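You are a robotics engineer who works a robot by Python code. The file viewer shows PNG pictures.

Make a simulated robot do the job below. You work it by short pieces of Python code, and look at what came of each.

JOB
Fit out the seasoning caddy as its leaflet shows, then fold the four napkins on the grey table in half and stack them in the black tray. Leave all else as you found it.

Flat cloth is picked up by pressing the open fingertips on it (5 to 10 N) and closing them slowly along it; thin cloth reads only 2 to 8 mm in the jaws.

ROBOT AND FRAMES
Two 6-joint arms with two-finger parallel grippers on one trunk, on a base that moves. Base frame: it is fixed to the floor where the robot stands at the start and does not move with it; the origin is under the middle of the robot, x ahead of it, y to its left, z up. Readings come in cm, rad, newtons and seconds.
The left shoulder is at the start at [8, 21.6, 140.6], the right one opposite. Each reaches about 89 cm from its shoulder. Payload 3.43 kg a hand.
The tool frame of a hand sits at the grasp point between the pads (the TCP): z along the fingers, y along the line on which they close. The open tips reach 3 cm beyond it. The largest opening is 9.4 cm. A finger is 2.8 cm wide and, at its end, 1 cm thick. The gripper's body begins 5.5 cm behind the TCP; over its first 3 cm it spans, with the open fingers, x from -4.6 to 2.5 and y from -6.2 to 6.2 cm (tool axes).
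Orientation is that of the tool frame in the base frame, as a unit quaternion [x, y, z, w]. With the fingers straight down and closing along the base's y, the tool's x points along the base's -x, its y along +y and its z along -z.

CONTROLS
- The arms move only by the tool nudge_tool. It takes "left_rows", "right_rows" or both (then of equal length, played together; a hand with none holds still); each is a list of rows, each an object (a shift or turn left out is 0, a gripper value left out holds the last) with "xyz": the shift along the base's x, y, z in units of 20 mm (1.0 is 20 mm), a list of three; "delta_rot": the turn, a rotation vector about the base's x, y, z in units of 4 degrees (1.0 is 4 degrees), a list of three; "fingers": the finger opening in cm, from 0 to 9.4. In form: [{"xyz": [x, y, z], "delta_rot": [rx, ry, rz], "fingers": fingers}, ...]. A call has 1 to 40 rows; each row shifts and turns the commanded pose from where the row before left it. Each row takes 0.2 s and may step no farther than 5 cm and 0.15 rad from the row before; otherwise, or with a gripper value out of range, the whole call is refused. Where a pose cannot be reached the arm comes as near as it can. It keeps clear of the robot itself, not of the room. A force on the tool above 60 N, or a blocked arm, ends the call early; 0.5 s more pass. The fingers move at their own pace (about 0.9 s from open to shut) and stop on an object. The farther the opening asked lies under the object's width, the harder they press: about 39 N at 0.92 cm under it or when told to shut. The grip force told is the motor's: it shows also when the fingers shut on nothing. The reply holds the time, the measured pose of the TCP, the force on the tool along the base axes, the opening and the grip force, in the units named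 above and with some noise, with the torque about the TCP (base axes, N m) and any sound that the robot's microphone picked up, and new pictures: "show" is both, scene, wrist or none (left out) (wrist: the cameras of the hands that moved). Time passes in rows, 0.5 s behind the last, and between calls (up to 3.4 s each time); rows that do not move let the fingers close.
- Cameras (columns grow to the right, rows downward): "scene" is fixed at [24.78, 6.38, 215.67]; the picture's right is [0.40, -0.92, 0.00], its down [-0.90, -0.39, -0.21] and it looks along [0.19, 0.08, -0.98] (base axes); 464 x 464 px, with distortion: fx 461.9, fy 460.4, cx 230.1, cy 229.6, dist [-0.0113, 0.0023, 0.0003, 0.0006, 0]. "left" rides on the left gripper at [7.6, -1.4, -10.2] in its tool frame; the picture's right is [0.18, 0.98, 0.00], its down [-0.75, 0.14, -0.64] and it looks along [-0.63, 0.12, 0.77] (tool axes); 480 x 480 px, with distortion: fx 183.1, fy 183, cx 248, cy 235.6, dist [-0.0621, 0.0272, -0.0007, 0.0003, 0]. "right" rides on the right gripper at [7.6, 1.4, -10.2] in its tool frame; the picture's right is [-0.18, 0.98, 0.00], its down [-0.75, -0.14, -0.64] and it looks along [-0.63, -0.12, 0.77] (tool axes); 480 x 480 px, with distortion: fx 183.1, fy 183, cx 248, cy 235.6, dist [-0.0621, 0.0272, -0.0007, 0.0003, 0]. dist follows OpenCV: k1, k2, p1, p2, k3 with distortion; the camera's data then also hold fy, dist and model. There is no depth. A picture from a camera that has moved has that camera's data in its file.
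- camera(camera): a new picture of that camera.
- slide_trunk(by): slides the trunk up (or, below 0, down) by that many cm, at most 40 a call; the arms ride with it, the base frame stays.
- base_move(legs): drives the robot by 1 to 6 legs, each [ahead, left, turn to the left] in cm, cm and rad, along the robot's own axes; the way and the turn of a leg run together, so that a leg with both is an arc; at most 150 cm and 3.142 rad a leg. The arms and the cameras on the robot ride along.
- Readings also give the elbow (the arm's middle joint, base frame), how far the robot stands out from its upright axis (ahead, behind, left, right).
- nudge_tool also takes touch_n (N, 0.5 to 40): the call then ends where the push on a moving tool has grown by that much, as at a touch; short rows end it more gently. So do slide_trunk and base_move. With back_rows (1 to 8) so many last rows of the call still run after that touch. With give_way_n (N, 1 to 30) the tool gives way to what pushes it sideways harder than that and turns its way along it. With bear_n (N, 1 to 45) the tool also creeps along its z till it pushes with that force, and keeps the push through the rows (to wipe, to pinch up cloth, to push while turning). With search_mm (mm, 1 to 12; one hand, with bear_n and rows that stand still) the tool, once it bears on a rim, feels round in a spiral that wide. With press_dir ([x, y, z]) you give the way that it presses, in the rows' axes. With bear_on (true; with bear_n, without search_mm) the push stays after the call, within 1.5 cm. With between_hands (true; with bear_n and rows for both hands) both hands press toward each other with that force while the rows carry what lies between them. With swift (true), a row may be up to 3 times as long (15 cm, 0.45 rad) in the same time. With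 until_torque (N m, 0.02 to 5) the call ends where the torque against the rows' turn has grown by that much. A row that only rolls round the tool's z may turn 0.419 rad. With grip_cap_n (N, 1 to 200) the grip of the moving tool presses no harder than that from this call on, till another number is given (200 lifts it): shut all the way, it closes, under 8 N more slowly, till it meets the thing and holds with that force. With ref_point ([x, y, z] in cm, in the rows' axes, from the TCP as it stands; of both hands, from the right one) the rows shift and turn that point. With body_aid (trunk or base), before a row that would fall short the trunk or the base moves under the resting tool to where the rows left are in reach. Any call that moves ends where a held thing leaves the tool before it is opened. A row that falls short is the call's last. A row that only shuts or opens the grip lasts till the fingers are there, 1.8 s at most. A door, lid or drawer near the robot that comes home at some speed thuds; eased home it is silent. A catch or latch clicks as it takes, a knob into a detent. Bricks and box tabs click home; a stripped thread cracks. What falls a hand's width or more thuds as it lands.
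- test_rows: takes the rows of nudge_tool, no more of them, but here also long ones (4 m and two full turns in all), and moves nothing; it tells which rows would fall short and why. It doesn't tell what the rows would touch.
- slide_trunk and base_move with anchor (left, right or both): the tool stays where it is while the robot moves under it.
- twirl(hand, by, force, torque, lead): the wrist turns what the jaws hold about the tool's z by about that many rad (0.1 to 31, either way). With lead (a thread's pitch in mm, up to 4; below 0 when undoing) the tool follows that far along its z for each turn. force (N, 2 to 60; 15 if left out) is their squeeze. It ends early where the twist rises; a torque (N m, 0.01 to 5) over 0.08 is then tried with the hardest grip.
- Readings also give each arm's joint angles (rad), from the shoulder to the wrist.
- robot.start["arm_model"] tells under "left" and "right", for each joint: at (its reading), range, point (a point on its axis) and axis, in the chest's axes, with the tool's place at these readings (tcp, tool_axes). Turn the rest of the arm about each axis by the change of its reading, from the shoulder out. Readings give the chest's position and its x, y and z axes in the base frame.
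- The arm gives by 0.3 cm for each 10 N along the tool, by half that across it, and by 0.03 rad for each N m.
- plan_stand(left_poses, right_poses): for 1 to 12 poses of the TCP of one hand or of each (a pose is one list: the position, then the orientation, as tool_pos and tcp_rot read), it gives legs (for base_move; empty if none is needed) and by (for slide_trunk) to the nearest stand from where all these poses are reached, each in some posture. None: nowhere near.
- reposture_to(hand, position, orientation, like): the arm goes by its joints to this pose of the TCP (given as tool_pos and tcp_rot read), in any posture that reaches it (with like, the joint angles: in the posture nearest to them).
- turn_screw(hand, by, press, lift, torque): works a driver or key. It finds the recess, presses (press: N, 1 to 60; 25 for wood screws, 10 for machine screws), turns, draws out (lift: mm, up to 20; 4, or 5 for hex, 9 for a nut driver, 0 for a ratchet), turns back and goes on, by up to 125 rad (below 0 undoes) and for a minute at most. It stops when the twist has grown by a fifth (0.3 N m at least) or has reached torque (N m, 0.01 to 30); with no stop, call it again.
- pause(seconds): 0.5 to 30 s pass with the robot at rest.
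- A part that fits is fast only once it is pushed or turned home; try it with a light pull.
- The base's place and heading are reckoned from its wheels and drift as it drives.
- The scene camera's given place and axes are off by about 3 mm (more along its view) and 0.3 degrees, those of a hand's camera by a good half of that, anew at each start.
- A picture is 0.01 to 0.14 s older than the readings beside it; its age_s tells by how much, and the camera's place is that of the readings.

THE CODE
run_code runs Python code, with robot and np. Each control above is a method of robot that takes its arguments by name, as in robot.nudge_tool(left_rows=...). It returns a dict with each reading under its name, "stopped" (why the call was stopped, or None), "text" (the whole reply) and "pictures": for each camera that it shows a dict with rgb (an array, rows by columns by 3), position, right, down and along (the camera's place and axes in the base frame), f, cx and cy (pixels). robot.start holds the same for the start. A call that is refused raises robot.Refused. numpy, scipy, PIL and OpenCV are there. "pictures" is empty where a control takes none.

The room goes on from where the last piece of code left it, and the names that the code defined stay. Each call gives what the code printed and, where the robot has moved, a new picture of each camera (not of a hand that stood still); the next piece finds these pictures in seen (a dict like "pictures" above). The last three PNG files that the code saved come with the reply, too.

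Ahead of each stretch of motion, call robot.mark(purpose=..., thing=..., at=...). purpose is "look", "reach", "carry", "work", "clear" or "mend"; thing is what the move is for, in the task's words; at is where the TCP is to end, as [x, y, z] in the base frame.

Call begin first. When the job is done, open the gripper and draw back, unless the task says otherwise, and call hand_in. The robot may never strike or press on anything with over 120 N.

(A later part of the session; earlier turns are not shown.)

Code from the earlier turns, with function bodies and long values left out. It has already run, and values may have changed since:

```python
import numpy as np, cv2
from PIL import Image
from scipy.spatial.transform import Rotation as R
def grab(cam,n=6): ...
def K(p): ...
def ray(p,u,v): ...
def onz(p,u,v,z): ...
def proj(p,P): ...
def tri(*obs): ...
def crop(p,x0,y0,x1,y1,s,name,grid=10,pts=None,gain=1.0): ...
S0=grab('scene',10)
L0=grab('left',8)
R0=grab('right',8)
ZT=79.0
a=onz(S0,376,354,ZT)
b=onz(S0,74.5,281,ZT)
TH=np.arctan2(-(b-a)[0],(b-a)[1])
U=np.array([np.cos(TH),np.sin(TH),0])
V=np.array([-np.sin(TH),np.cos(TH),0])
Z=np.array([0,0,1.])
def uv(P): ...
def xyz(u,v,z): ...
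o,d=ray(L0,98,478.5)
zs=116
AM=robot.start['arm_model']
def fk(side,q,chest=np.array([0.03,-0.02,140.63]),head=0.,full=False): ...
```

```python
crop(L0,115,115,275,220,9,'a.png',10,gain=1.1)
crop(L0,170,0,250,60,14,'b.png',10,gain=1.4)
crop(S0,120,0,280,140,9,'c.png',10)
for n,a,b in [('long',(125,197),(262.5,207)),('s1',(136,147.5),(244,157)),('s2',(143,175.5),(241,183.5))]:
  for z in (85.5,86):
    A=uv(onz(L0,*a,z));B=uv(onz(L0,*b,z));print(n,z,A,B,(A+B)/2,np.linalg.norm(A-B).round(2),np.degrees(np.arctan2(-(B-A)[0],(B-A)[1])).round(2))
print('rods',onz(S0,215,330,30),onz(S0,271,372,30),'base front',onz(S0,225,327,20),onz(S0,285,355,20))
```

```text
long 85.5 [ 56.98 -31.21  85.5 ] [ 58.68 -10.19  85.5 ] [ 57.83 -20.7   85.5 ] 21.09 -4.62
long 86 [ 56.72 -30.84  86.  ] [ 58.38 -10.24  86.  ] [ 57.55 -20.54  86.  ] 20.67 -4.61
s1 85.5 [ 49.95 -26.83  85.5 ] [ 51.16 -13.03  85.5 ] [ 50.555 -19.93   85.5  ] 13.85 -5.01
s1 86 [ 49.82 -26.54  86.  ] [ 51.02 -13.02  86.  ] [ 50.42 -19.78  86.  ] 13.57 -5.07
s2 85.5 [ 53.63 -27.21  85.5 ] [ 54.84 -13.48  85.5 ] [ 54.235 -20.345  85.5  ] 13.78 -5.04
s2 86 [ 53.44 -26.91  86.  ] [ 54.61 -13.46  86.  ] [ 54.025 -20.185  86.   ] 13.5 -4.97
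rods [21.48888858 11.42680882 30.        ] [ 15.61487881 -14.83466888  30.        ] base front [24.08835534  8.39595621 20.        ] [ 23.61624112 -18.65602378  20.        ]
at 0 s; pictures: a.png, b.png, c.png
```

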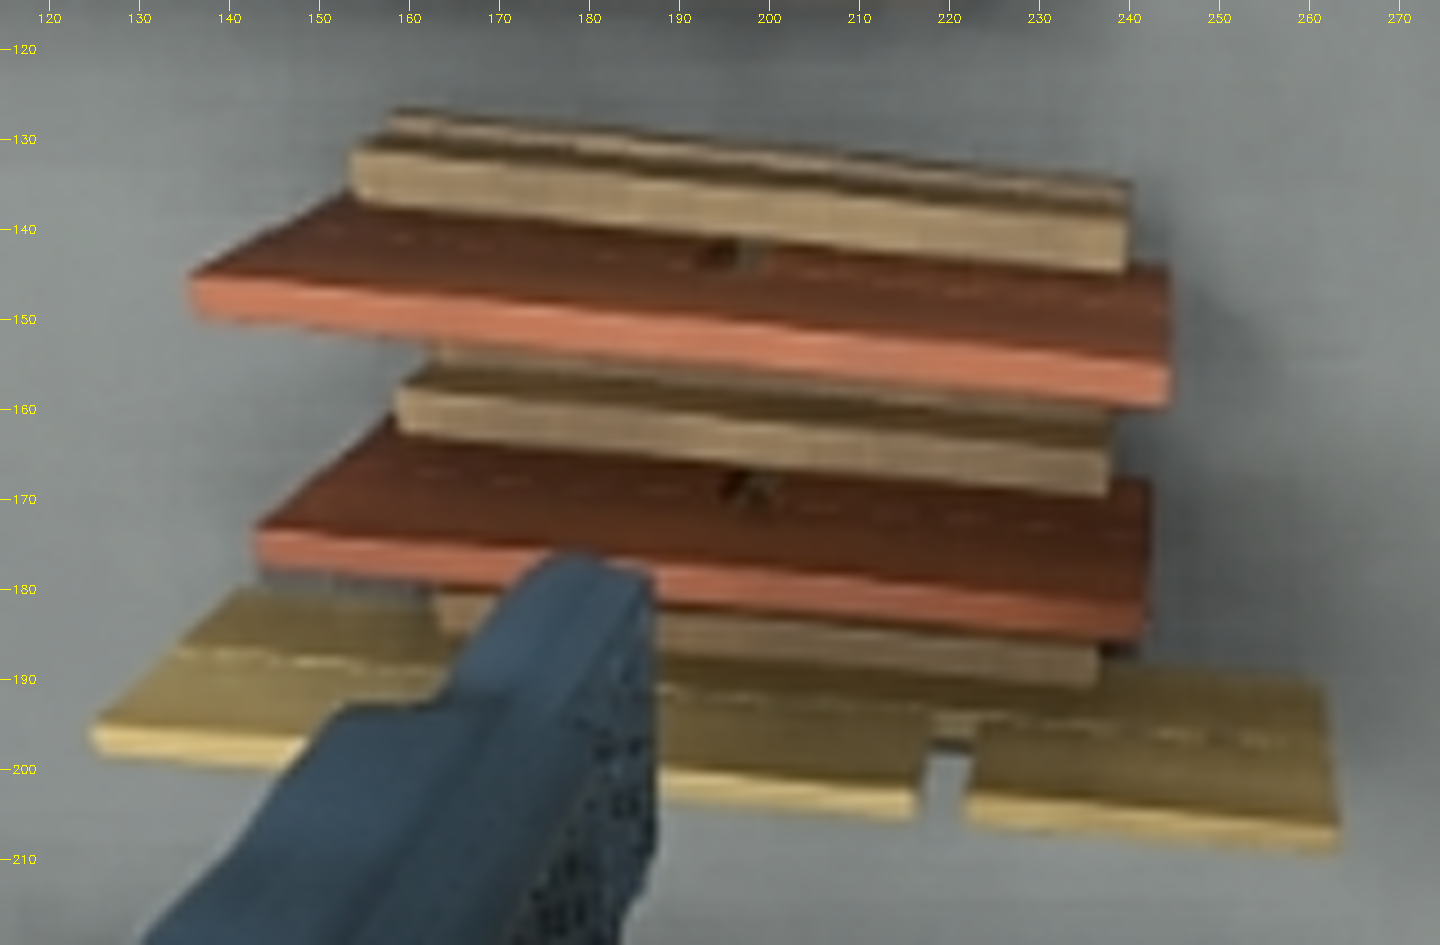

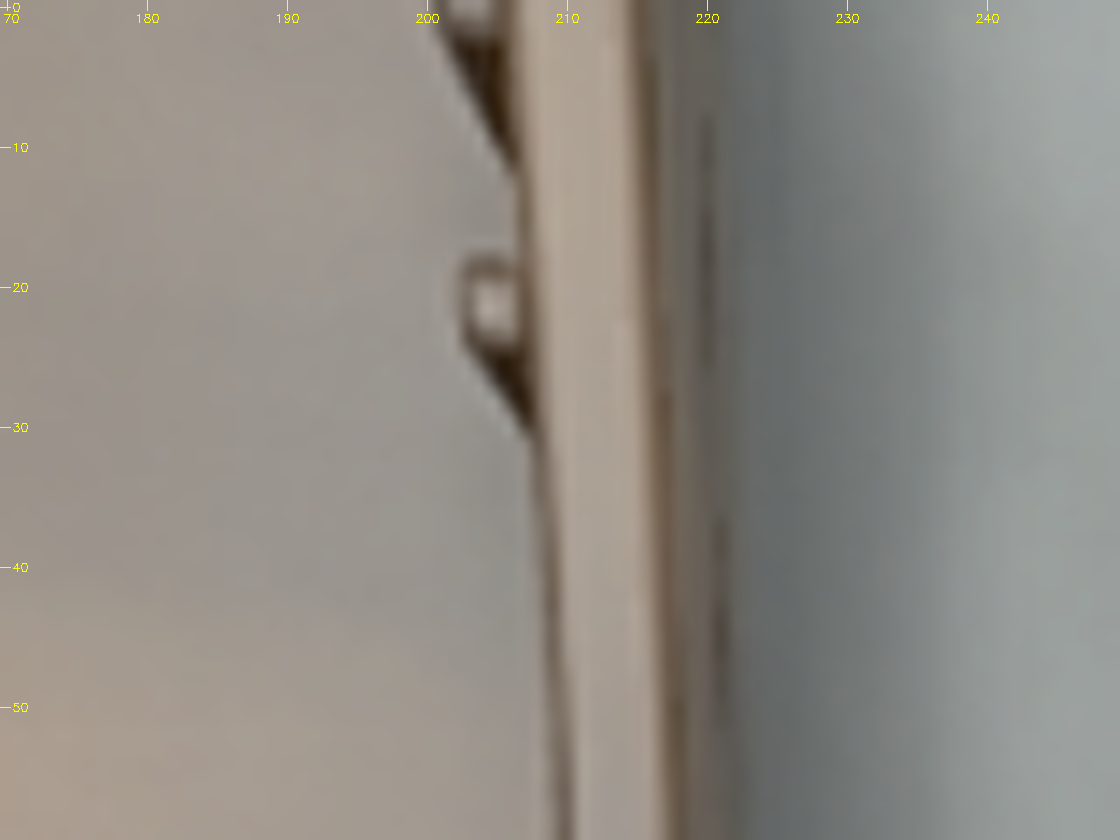

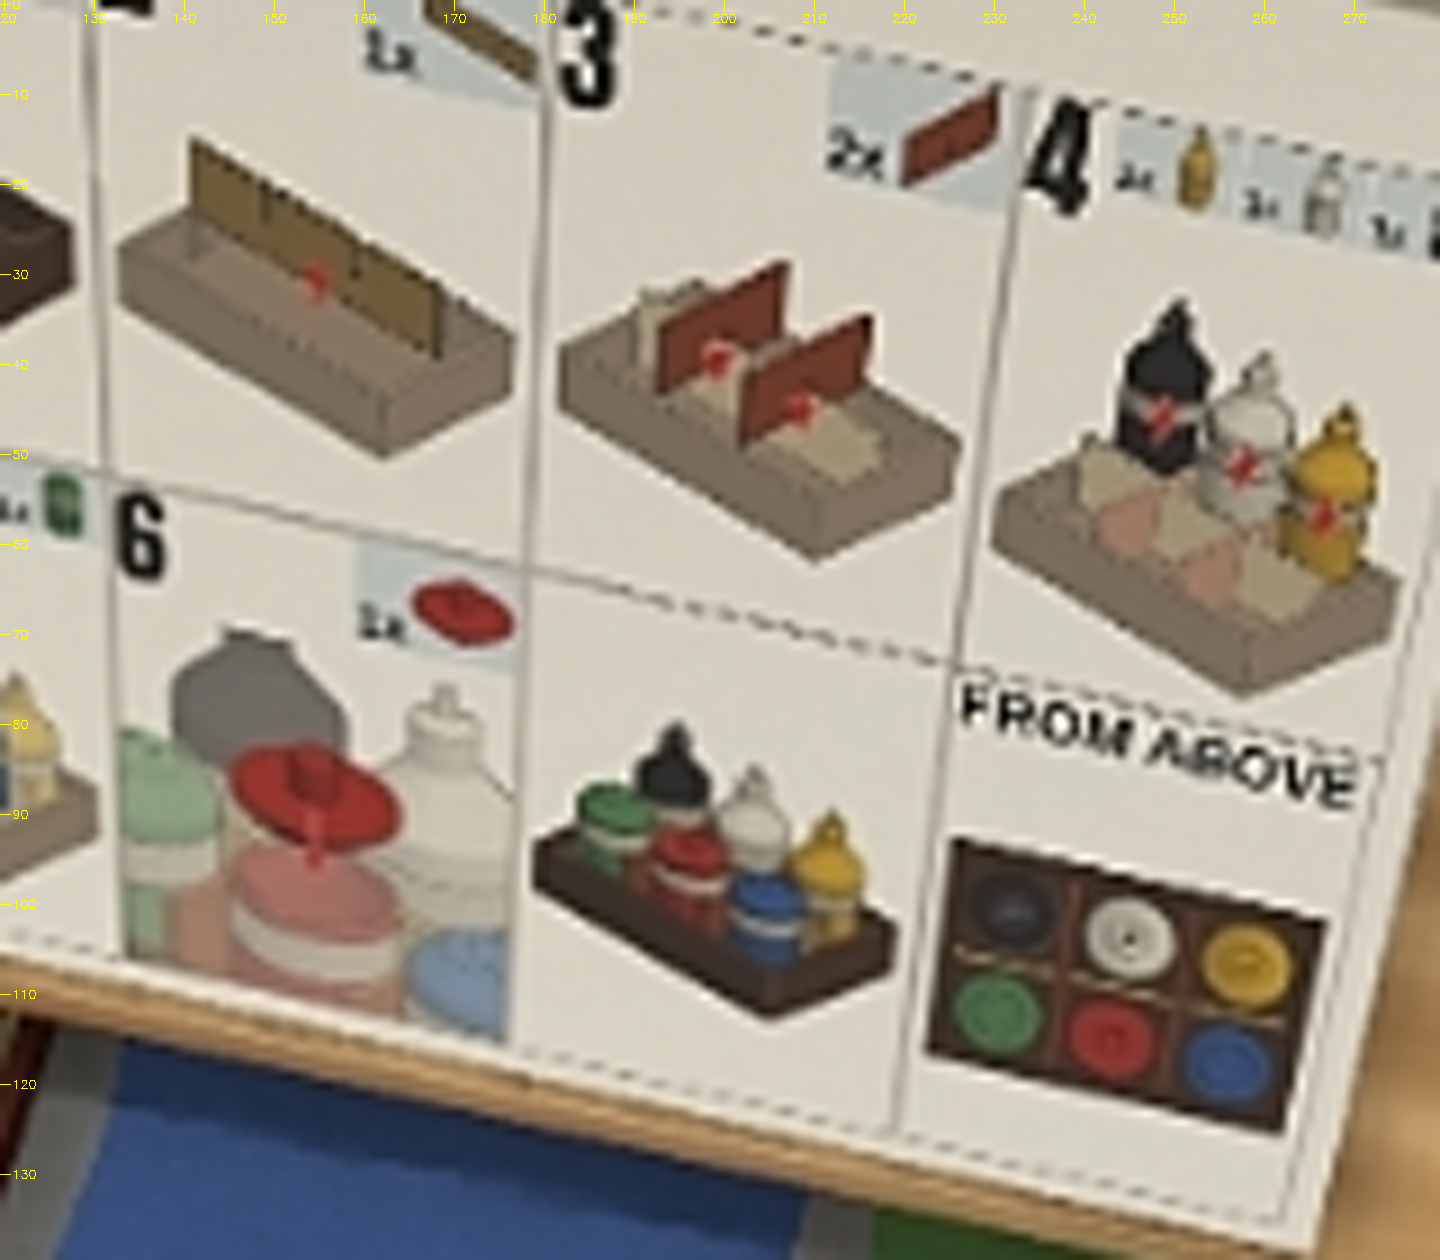

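```python
from scipy.spatial.transform import Slerp
from scipy.ndimage import gaussian_filter1d
ST=dict(robot.start)
def upd(r):
    for k,v in r.items():
        if k not in('pictures','text'): ST[k]=v
    return r
def pose(s): return np.array(ST[s+'_tool_pos'],float),R.from_quat(ST[s+'_tcp_rot'])
CMD={s:pose(s) for s in('left','right')}
def down(yaw):
    a=np.radians(yaw);x=np.array([np.cos(a),np.sin(a),0]);z=np.array([0,0,-1.]);return R.from_matrix(np.c_[x,np.cross(z,x),z])
def path(start,wps,vmax=3.6,wmax=0.13,n=None,rnd=2.0):
    """poses along waypoints (pos,rot), corners rounded, eased in and out"""
    Ps=np.array([start[0]]+[w[0] for w in wps],float);Rs=R.concatenate([start[1]]+[w[1] for w in wps])
    L=[max(np.linalg.norm(Ps[i+1]-Ps[i])/vmax,(Rs[i+1]*Rs[i].inv()).magnitude()/wmax,1e-3) for i in range(len(wps))]
    s=np.r_[0,np.cumsum(L)];T=s[-1]
    g=np.linspace(0,T,600);P=np.c_[[np.interp(g,s,Ps[:,k]) for k in range(3)]].T
    if len(wps)>1 and rnd>0:
        sig=rnd/vmax/(T/599);pad=min(599,int(4*sig)+1)
        E=np.r_[2*P[0]-P[pad:0:-1],P,2*P[-1]-P[-2:-pad-2:-1]]
        P=gaussian_filter1d(E,sig,axis=0)[pad:pad+600]
    if n is None: n=max(2,int(np.ceil(T+min(2.5,T*0.6+0.5))))
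    k=np.arange(n)+.5;ramp=max(min(2.5,n/2.),1e-3)
    w=np.minimum(1,np.minimum(k,n-k)/ramp);t=np.cumsum(w)/w.sum()*T;t[-1]=T;t=np.minimum(t,T)
    sl=Slerp(s,Rs)
    return [(np.array([np.interp(x,g,P[:,j]) for j in range(3)]),sl(x)) for x in t]
def torows(start,ps,fing=None):
    rows=[];p0,r0=start
    for i,(p,r) in enumerate(ps):
        row={'xyz':[float(x) for x in (p-p0)/2],'delta_rot':[float(x) for x in np.degrees((r*r0.inv()).as_rotvec())/4]}
        if fing is not None:
            f=fing if np.isscalar(fing) else fing[i]
            if f is not None: row['fingers']=float(f)
        rows.append(row);p0,r0=p,r
    return rows
def rep(r,sides=('left','right')):
    print('t',r.get('clock'),'stopped:',r['stopped'])
    for s in sides:
        p,o=pose(s)
        print(s,'uv',uv(p),'err',(uv(p)-uv(CMD[s][0])).round(2),'rot err',np.degrees((o*CMD[s][1].inv()).as_rotvec()).round(2),'F',r[s+'_ft_force'],'T',r[s+'_ft_torque'],'w',r[s+'_grip_width'],r[s+'_grip_force'],'q',r[s+'_joint angles'])
    for l in r['text'].split('\n'):
        if any(w in l.lower() for w in('sound','short','heard','click','thud','left the','slip')): print('  >',l)
def play(s,ps,fing=None,**kw):
    r=upd(robot.nudge_tool(**{s+'_rows':torows(CMD[s],ps,fing)},**kw))
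    CMD[s]=ps[-1];rep(r,(s,))
    if r['stopped']: CMD[s]=pose(s)
    return r
def go(s,wps,fing=None,vmax=3.6,n=None,rnd=2.0,**kw):
    return play(s,path(CMD[s],wps,vmax=vmax,n=n,rnd=rnd),fing,**kw)
def test(s,wps,**k):
    r=robot.test_rows(**{s+'_rows':torows(CMD[s],path(CMD[s],wps,**k))});print(r['text'])
tgt=xyz(57.8,-20.7,93.5)
test('left',[(tgt,down(95.2))])
robot.mark(purpose='reach',thing='long divider',at=[float(x) for x in tgt])
r=go('left',[(tgt,down(95.2))],fing=2.6)
print(r['text'])
L1=grab('left',8);S1=grab('scene',8)
crop(L1,0,0,480,300,3,'a.png',20,gain=1.2)
```

```text
every row is in reach
t 3.2 stopped: None
left uv [ 57.82 -20.69  93.49] err [ 0.02  0.01 -0.01] rot err [0.07 0.25 0.07] F [0.1, -0.7, 0.7] T [-0.14, 0.14, 0.08] w 2.58 0.0 q [-0.543, 0.866, 0.0, 0.632, 0.002, -1.503, -0.935]
clock: 3.2
left_tool_pos: [60.57, -10.12, 93.49]
left_tcp_rot: [0.674, 0.739, -0.001, -0.002]
left_ft_force: [0.1, -0.7, 0.7]
left_ft_torque: [-0.14, 0.14, 0.08]
left_grip_width: 2.58
left_grip_force: 0.0
left_joint angles: [-0.543, 0.866, 0.0, 0.632, 0.002, -1.503, -0.935]
left_elbow: [33.7, 6.1, 120.0]
right_tool_pos: [45.88, -47.13, 92.64]
right_tcp_rot: [0.0, 1.0, 0.0, -0.001]
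right_ft_force: [0.0, 0.1, -0.1]
right_ft_torque: [0.03, -0.04, -0.03]
right_grip_width: 9.38
right_grip_force: 0.1
right_joint angles: [0.593, 0.302, 0.0, 1.574, 0.0, -1.878, -0.593]
right_elbow: [19.9, -29.6, 107.1]
left joints allow a turn about the tool's z of: [1.92, -3.84]
trunk travel left (down, up): [-73.8, 10.2]
robot x, y, heading: [0.05, 0.22, 0.0]
stands out: [66.0, 33.0, 31.0, 53.0]
chest position: [0.03, -0.02, 140.63]
chest axes: [[1.0, 0.0, -0.0002], [0.0, 1.0, 0.0001], [0.0002, -0.0001, 1.0]]
at 3 s; pictures: scene, left, a.png
```

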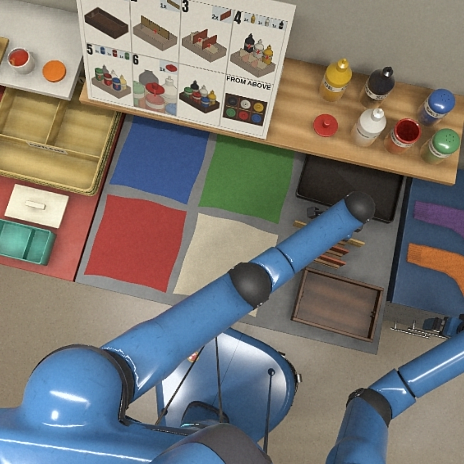

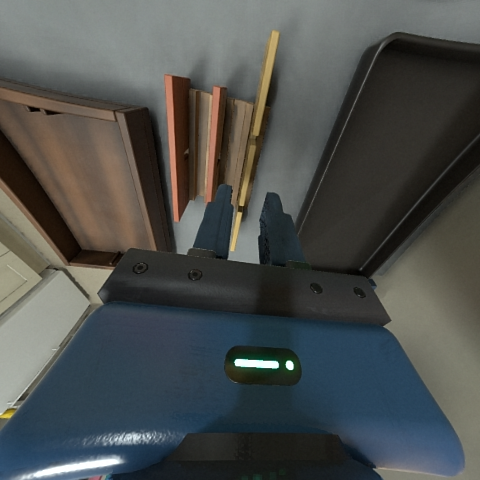

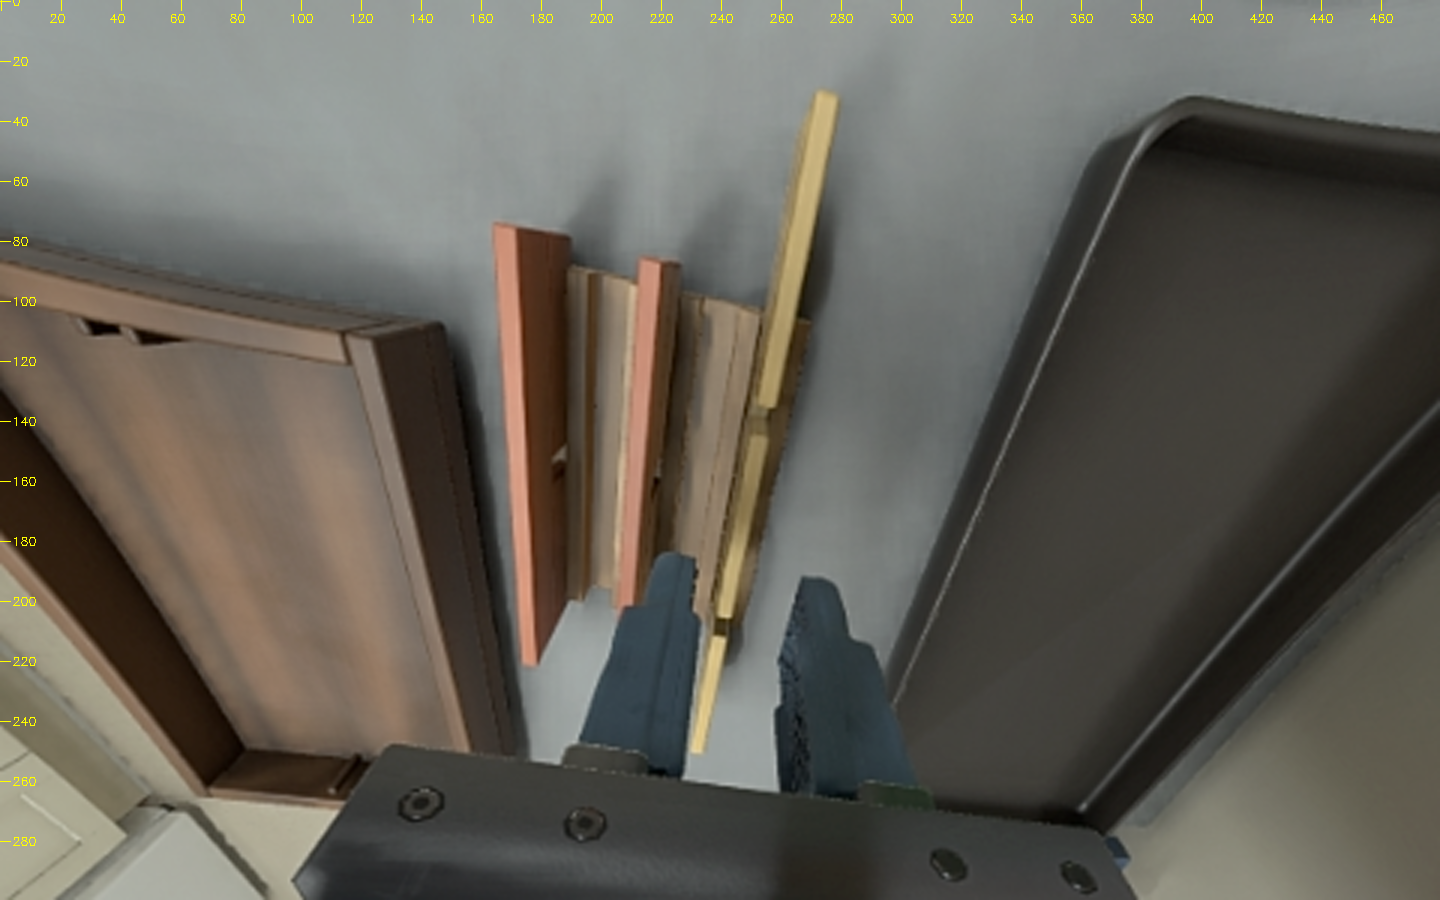

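```python
crop(L1,155,20,295,150,9,'a.png',10,gain=1.1)
crop(L1,155,150,295,265,9,'b.png',10,gain=1.1)
crop(L1,0,70,160,275,6,'c.png',10,gain=1.6)
```

```text
at 3 s; pictures: a.png, b.png, c.png
```

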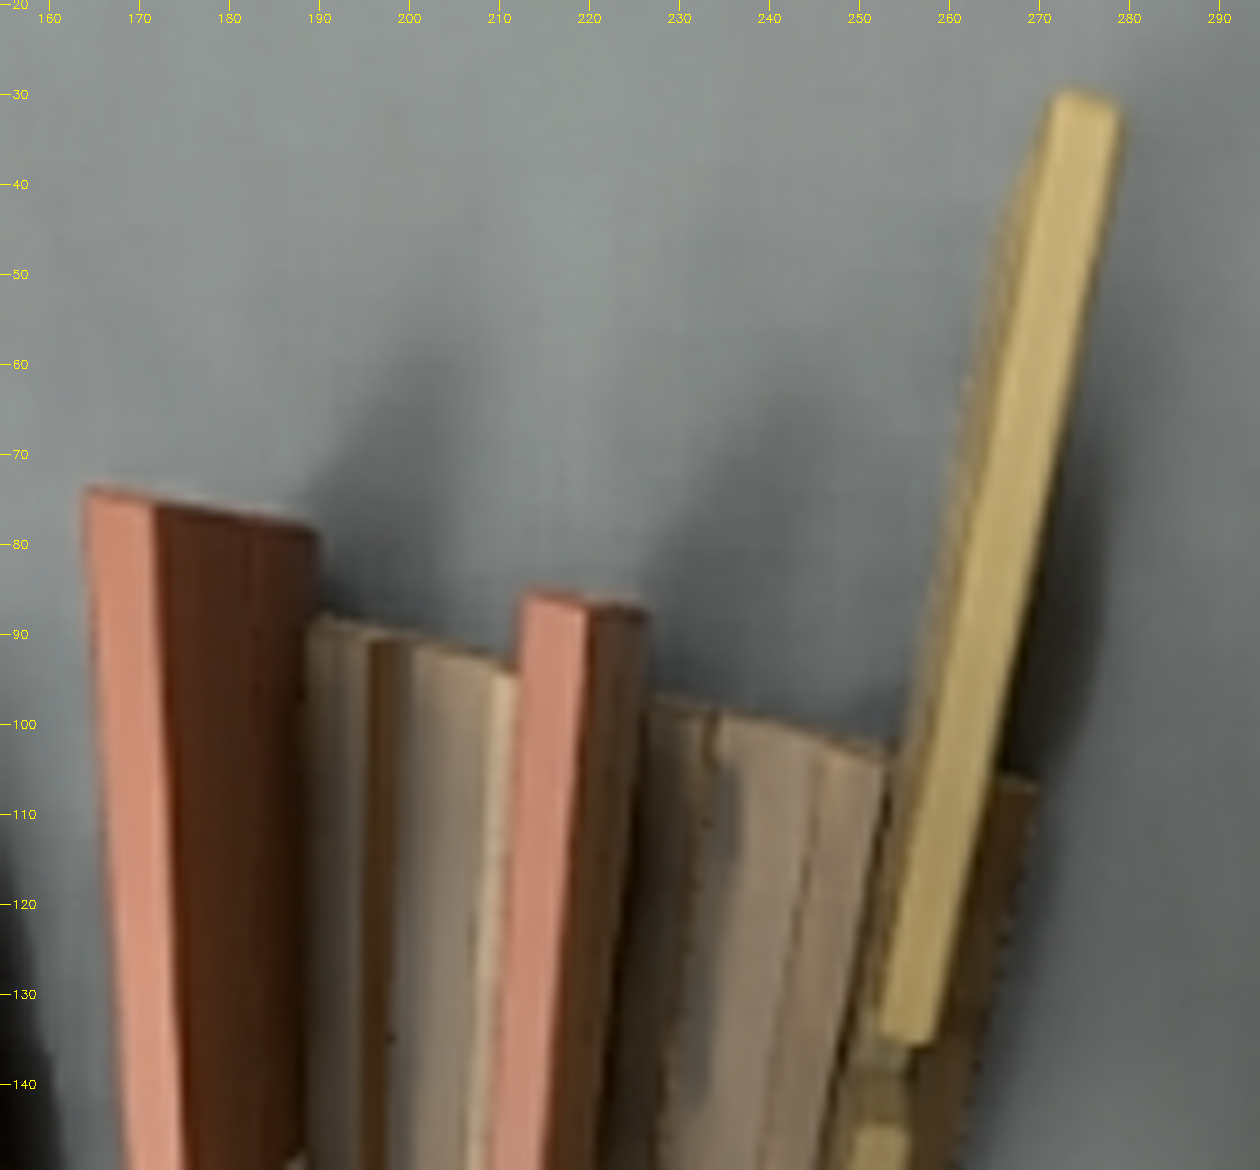

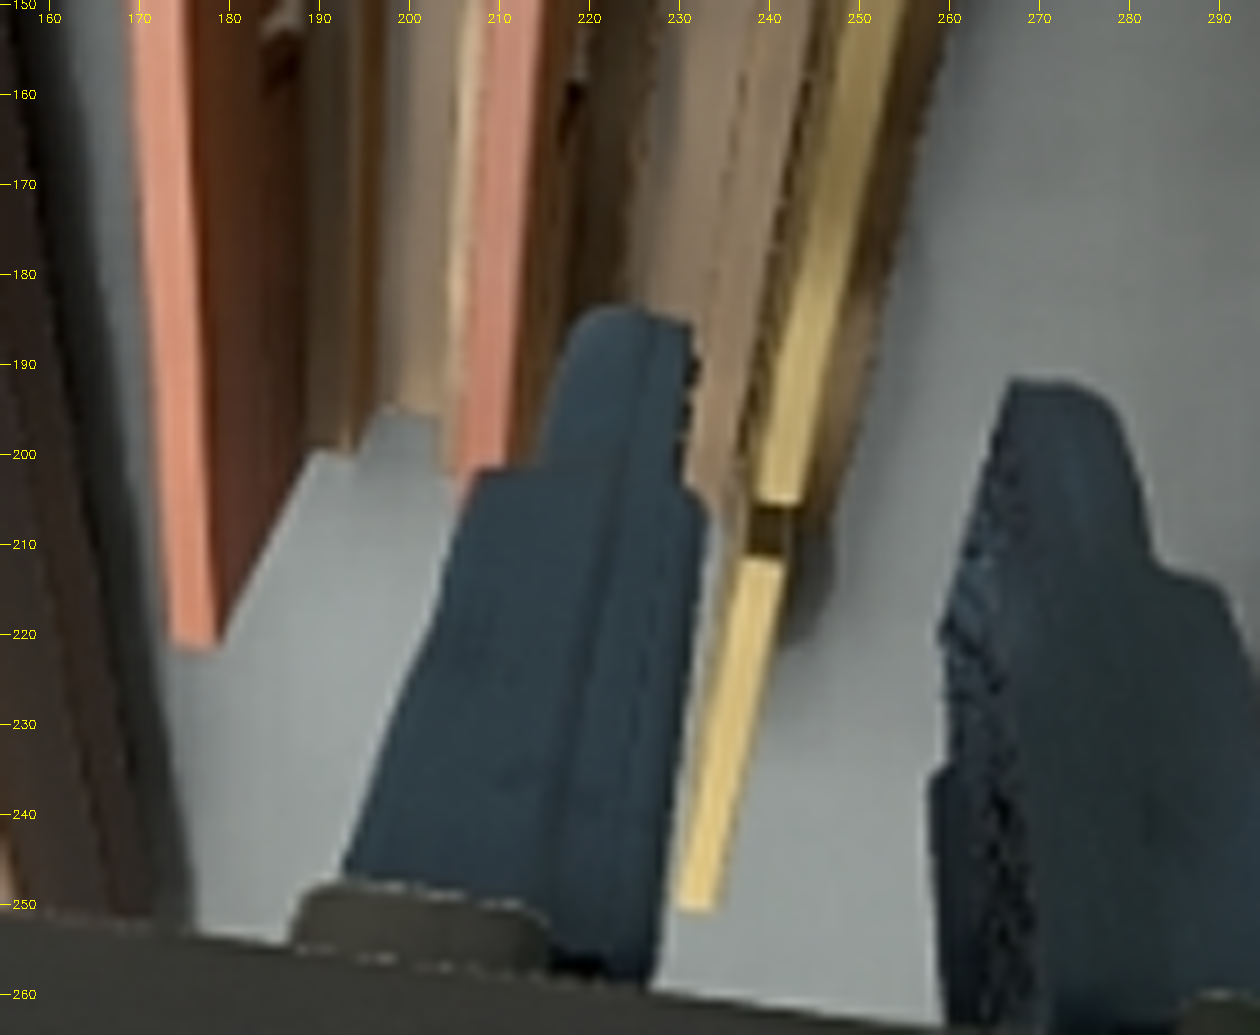

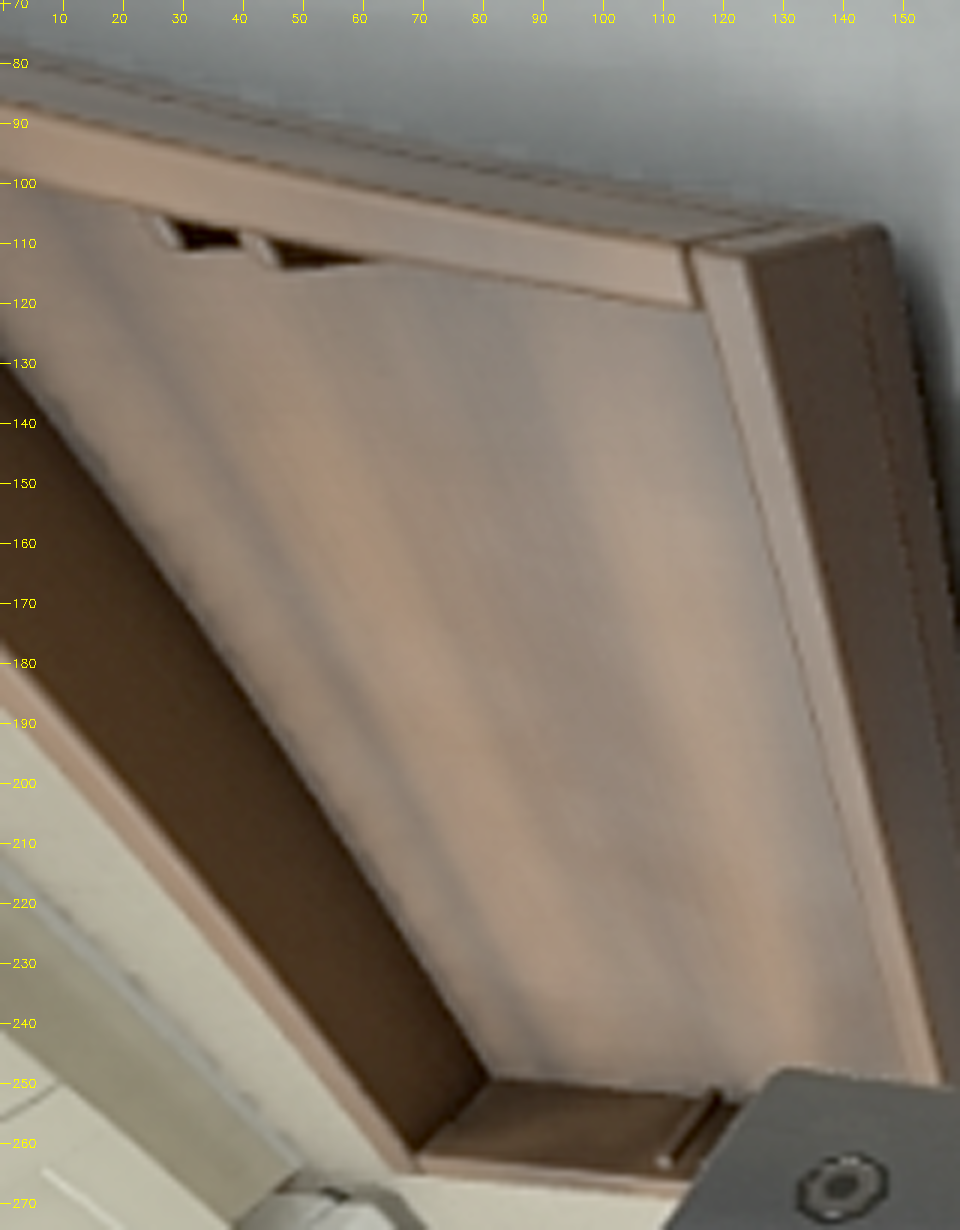

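```python
def T(n,*o):
    X,e=tri(*o);print(n,uv(X),e);return X
a=T('long L',(L1,275.5,30.3),(L0,263.3,207.2));b=T('long R',(L1,231.8,250.8),(L0,124.8,196.3))
print('len',np.linalg.norm(a-b),'mid',uv((a+b)/2),np.degrees(np.arctan2(*(a-b)[[1,0]])))
T('slotL a',(L1,255.2,135.4),(L0,222,204.7));T('slotL b',(L1,252.4,144.7),(L0,216.4,204.2))
a=T('s1 L',(L1,167.8,74.3),(L0,244.3,157.3));b=T('s1 R',(L1,176.2,221.5),(L0,135.9,147.2))
print('len',np.linalg.norm(a-b),'mid',uv((a+b)/2),np.degrees(np.arctan2(*(a-b)[[1,0]])))
T('s2 L',(L1,216.3,85.5),(L0,241.5,183.3))
T('cad FL in',(L1,116.3,121),(L0,211.7,103.5));T('cad FL out',(L1,124.3,112.7),(L0,219,113.5))
T('rib FL',(L1,43.3,111),(L0,204.3,21.3));T('rib NL',(L1,26.5,108),(L0,203,-1))
T('rib NR',(L1,110,263),(R0,439.5,119.5))
T('long R',(L1,231.8,250.8),(L0,124.8,196.3),(R0,458.5,258.5))
T('long bot L',(L1,265.5,44),(L0,261.5,190.5))
T('tray NL',(L1,394,36),(L0,263.5,237.5))
for z in (85.3,85.6): print([uv(onz(L1,*q,z)) for q in [(241.3,205.5),(239.3,211.6),(272,29.7),(279,31.3)]])
# finger tips in the tool frame
p,o=pose('left')
for q in [(231.3,185.3),(266.7,191.7),(219.5,184),(278,194),(258.7,219.5)]:
    print(o.inv().apply(onz(L1,*q,p[2]-3)-p).round(2))
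```

```text
long L [58.5  -9.94 85.91] [0.17, 0.17]
long R [ 56.61 -30.8   85.86] [0.1, 0.1]
len 20.95013842436369 mid [ 57.56 -20.37  85.88] 95.01120188825931
slotL a [ 57.98 -16.28  86.04] [0.1, 0.1]
slotL b [ 57.82 -17.06  86.15] [0.13, 0.13]
s1 L [ 51.02 -12.84  86.11] [0.14, 0.14]
s1 R [ 49.74 -26.4   86.06] [0.1, 0.1]
len 13.617892641668169 mid [ 50.38 -19.62  86.08] 94.80207646814465
s2 L [ 54.57 -13.2   86.03] [0.19, 0.19]
cad FL in [ 45.39 -16.53  84.92] [0.17, 0.17]
cad FL out [ 46.36 -15.79  84.98] [0.15, 0.15]
rib FL [ 39.22 -16.52  84.72] [0.16, 0.16]
rib NL [ 38.07 -16.46  84.78] [0.12, 0.12]
rib NR [ 37.31 -36.89  84.65] [0.26, 0.26]
long R [ 56.7  -30.84  85.97] [0.24, 0.08, 0.3]
long bot L [58.21 -9.93 80.82] [0.18, 0.18]
tray NL [68.96 -8.75 80.97] [0.37, 0.37]
[array([ 57.33, -23.77,  85.3 ]), array([ 57.16, -24.62,  85.3 ]), array([58.34, -9.66, 85.3 ]), array([58.83, -9.68, 85.3 ])]
[array([ 57.33, -23.6 ,  85.6 ]), array([ 57.16, -24.43,  85.6 ]), array([58.32, -9.71, 85.6 ]), array([58.81, -9.73, 85.6 ])]
[ 1.54 -1.6   3.01]
[1.53 1.22 3.  ]
[ 1.48 -2.51  3.01]
[1.51 2.15 2.99]
[-1.19  1.19  2.99]
at 3 s; pictures: none, as the robot has not moved
```

```python
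def multi(items,name):
    ims=[]
    for (p,x0,y0,x1,y1,s,g) in items:
        crop(p,x0,y0,x1,y1,s,'/tmp/t.png',10,gain=g);ims.append(np.array(Image.open('/tmp/t.png')))
    H=max(i.shape[0] for i in ims)
    Image.fromarray(np.hstack([np.pad(i,((0,H-i.shape[0]),(0,6),(0,0))) for i in ims])).save(name)
multi([(L0,145,165,200,245,12,1.6),(L0,285,190,340,270,12,1.6)],'a.png')
multi([(R0,160,190,215,270,12,1.6),(R0,295,170,350,250,12,1.6)],'b.png')
crop(S1,280,205,395,350,9,'c.png',gain=1.3)
```

```text
at 3 s; pictures: t.png, b.png, c.png
```

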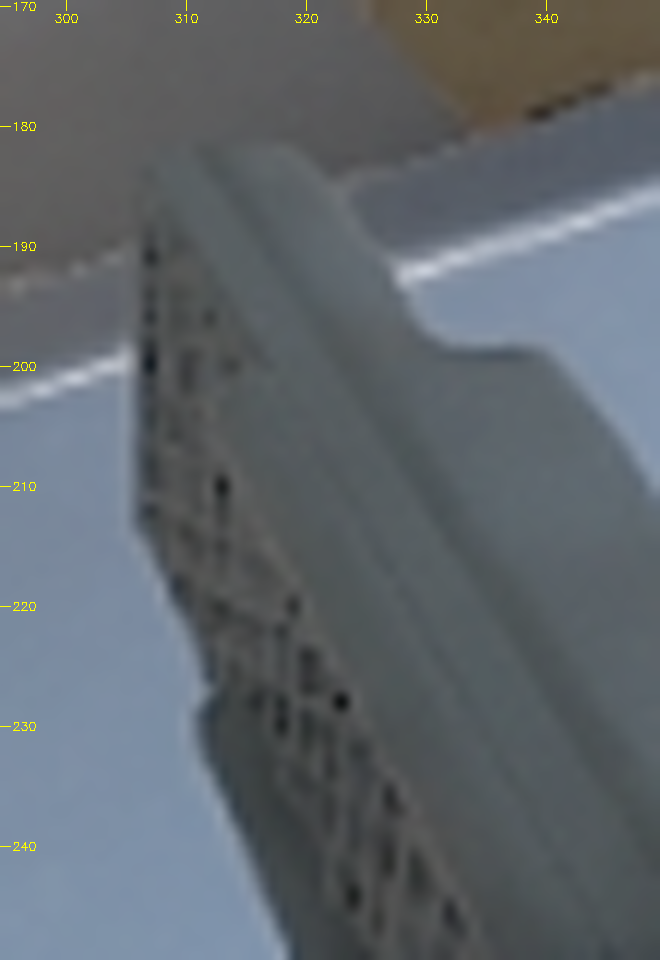

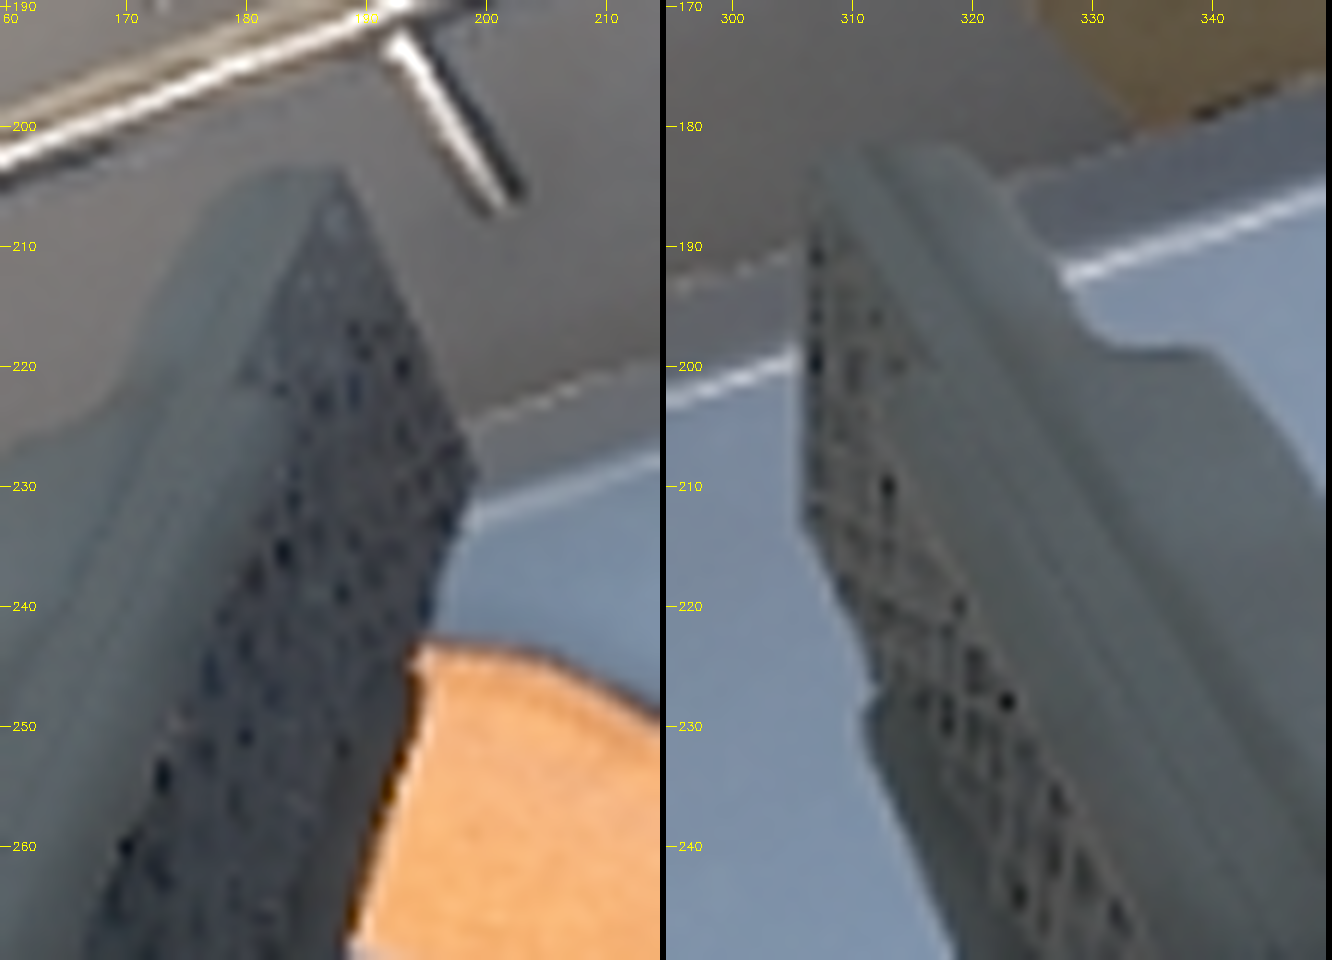

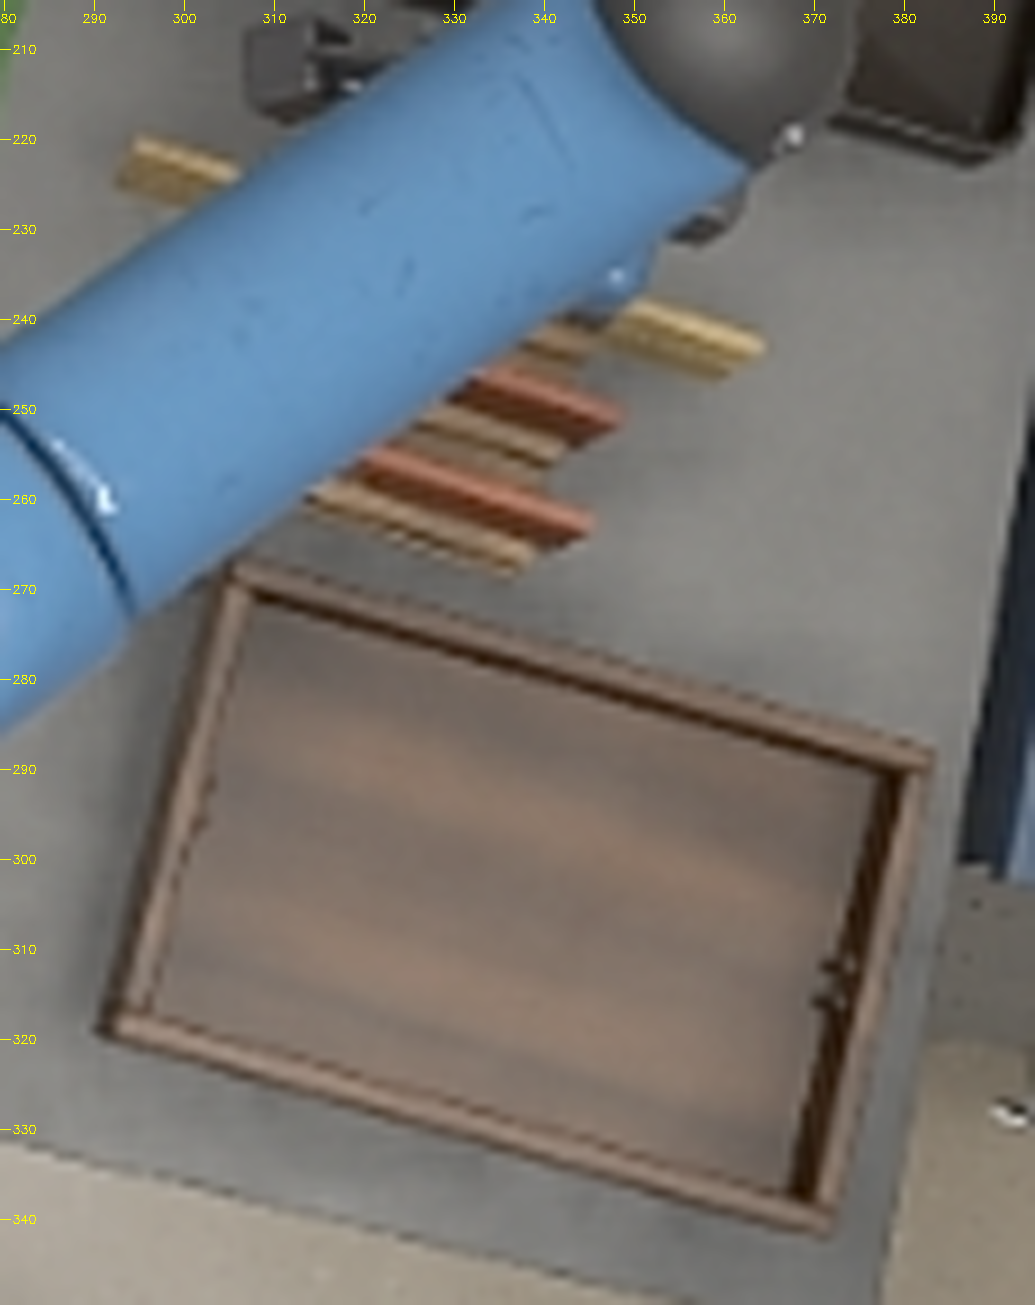

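```python
def cropim(p,x0,y0,x1,y1,s,grid=10,pts=None,gain=1.0):
    im=p['rgb'][y0:y1,x0:x1].astype(float)
    if gain!=1: im=255*(im/255)**(1/gain)
    im=np.ascontiguousarray(cv2.resize(im.clip(0,255).astype(np.uint8),None,fx=s,fy=s,interpolation=cv2.INTER_CUBIC))
    if grid:
        for x in range((x0+grid-1)//grid*grid,x1,grid):
            X=int((x-x0+.5)*s); cv2.line(im,(X,0),(X,10),(255,255,0),1); cv2.putText(im,str(x),(X-12,22),0,0.4,(255,255,0),1)
        for y in range((y0+grid-1)//grid*grid,y1,grid):
            Y=int((y-y0+.5)*s); cv2.line(im,(0,Y),(10,Y),(255,255,0),1); cv2.putText(im,str(y),(12,Y+4),0,0.4,(255,255,0),1)
    if pts is not None:
        for u,v in pts:
            if abs(u)<2000 and abs(v)<2000: cv2.circle(im,(int(round((u-x0+.5)*s)),int(round((v-y0+.5)*s))),2,(0,255,0),-1)
    return im
def crop(p,x0,y0,x1,y1,s,name,grid=10,pts=None,gain=1.0): Image.fromarray(cropim(p,x0,y0,x1,y1,s,grid,pts,gain)).save(name)
def multi(items,name):
    ims=[cropim(i[0],*i[1:6],gain=i[6],pts=(i[7] if len(i)>7 else None)) for i in items]
    H=max(i.shape[0] for i in ims)
    Image.fromarray(np.hstack([np.pad(i,((0,H-i.shape[0]),(0,6),(0,0))) for i in ims])).save(name)
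multi([(L0,145,165,200,245,12,1.6),(L0,285,190,340,270,12,1.6)],'a.png')
multi([(L0,0,70,55,120,12,1.4),(L0,190,85,240,125,12,1.3)],'b.png')
multi([(R0,375,165,435,215,12,1.4),(R0,420,105,470,270,6,1.3)],'c.png')
```

```text
at 3 s; pictures: a.png, b.png, c.png
```

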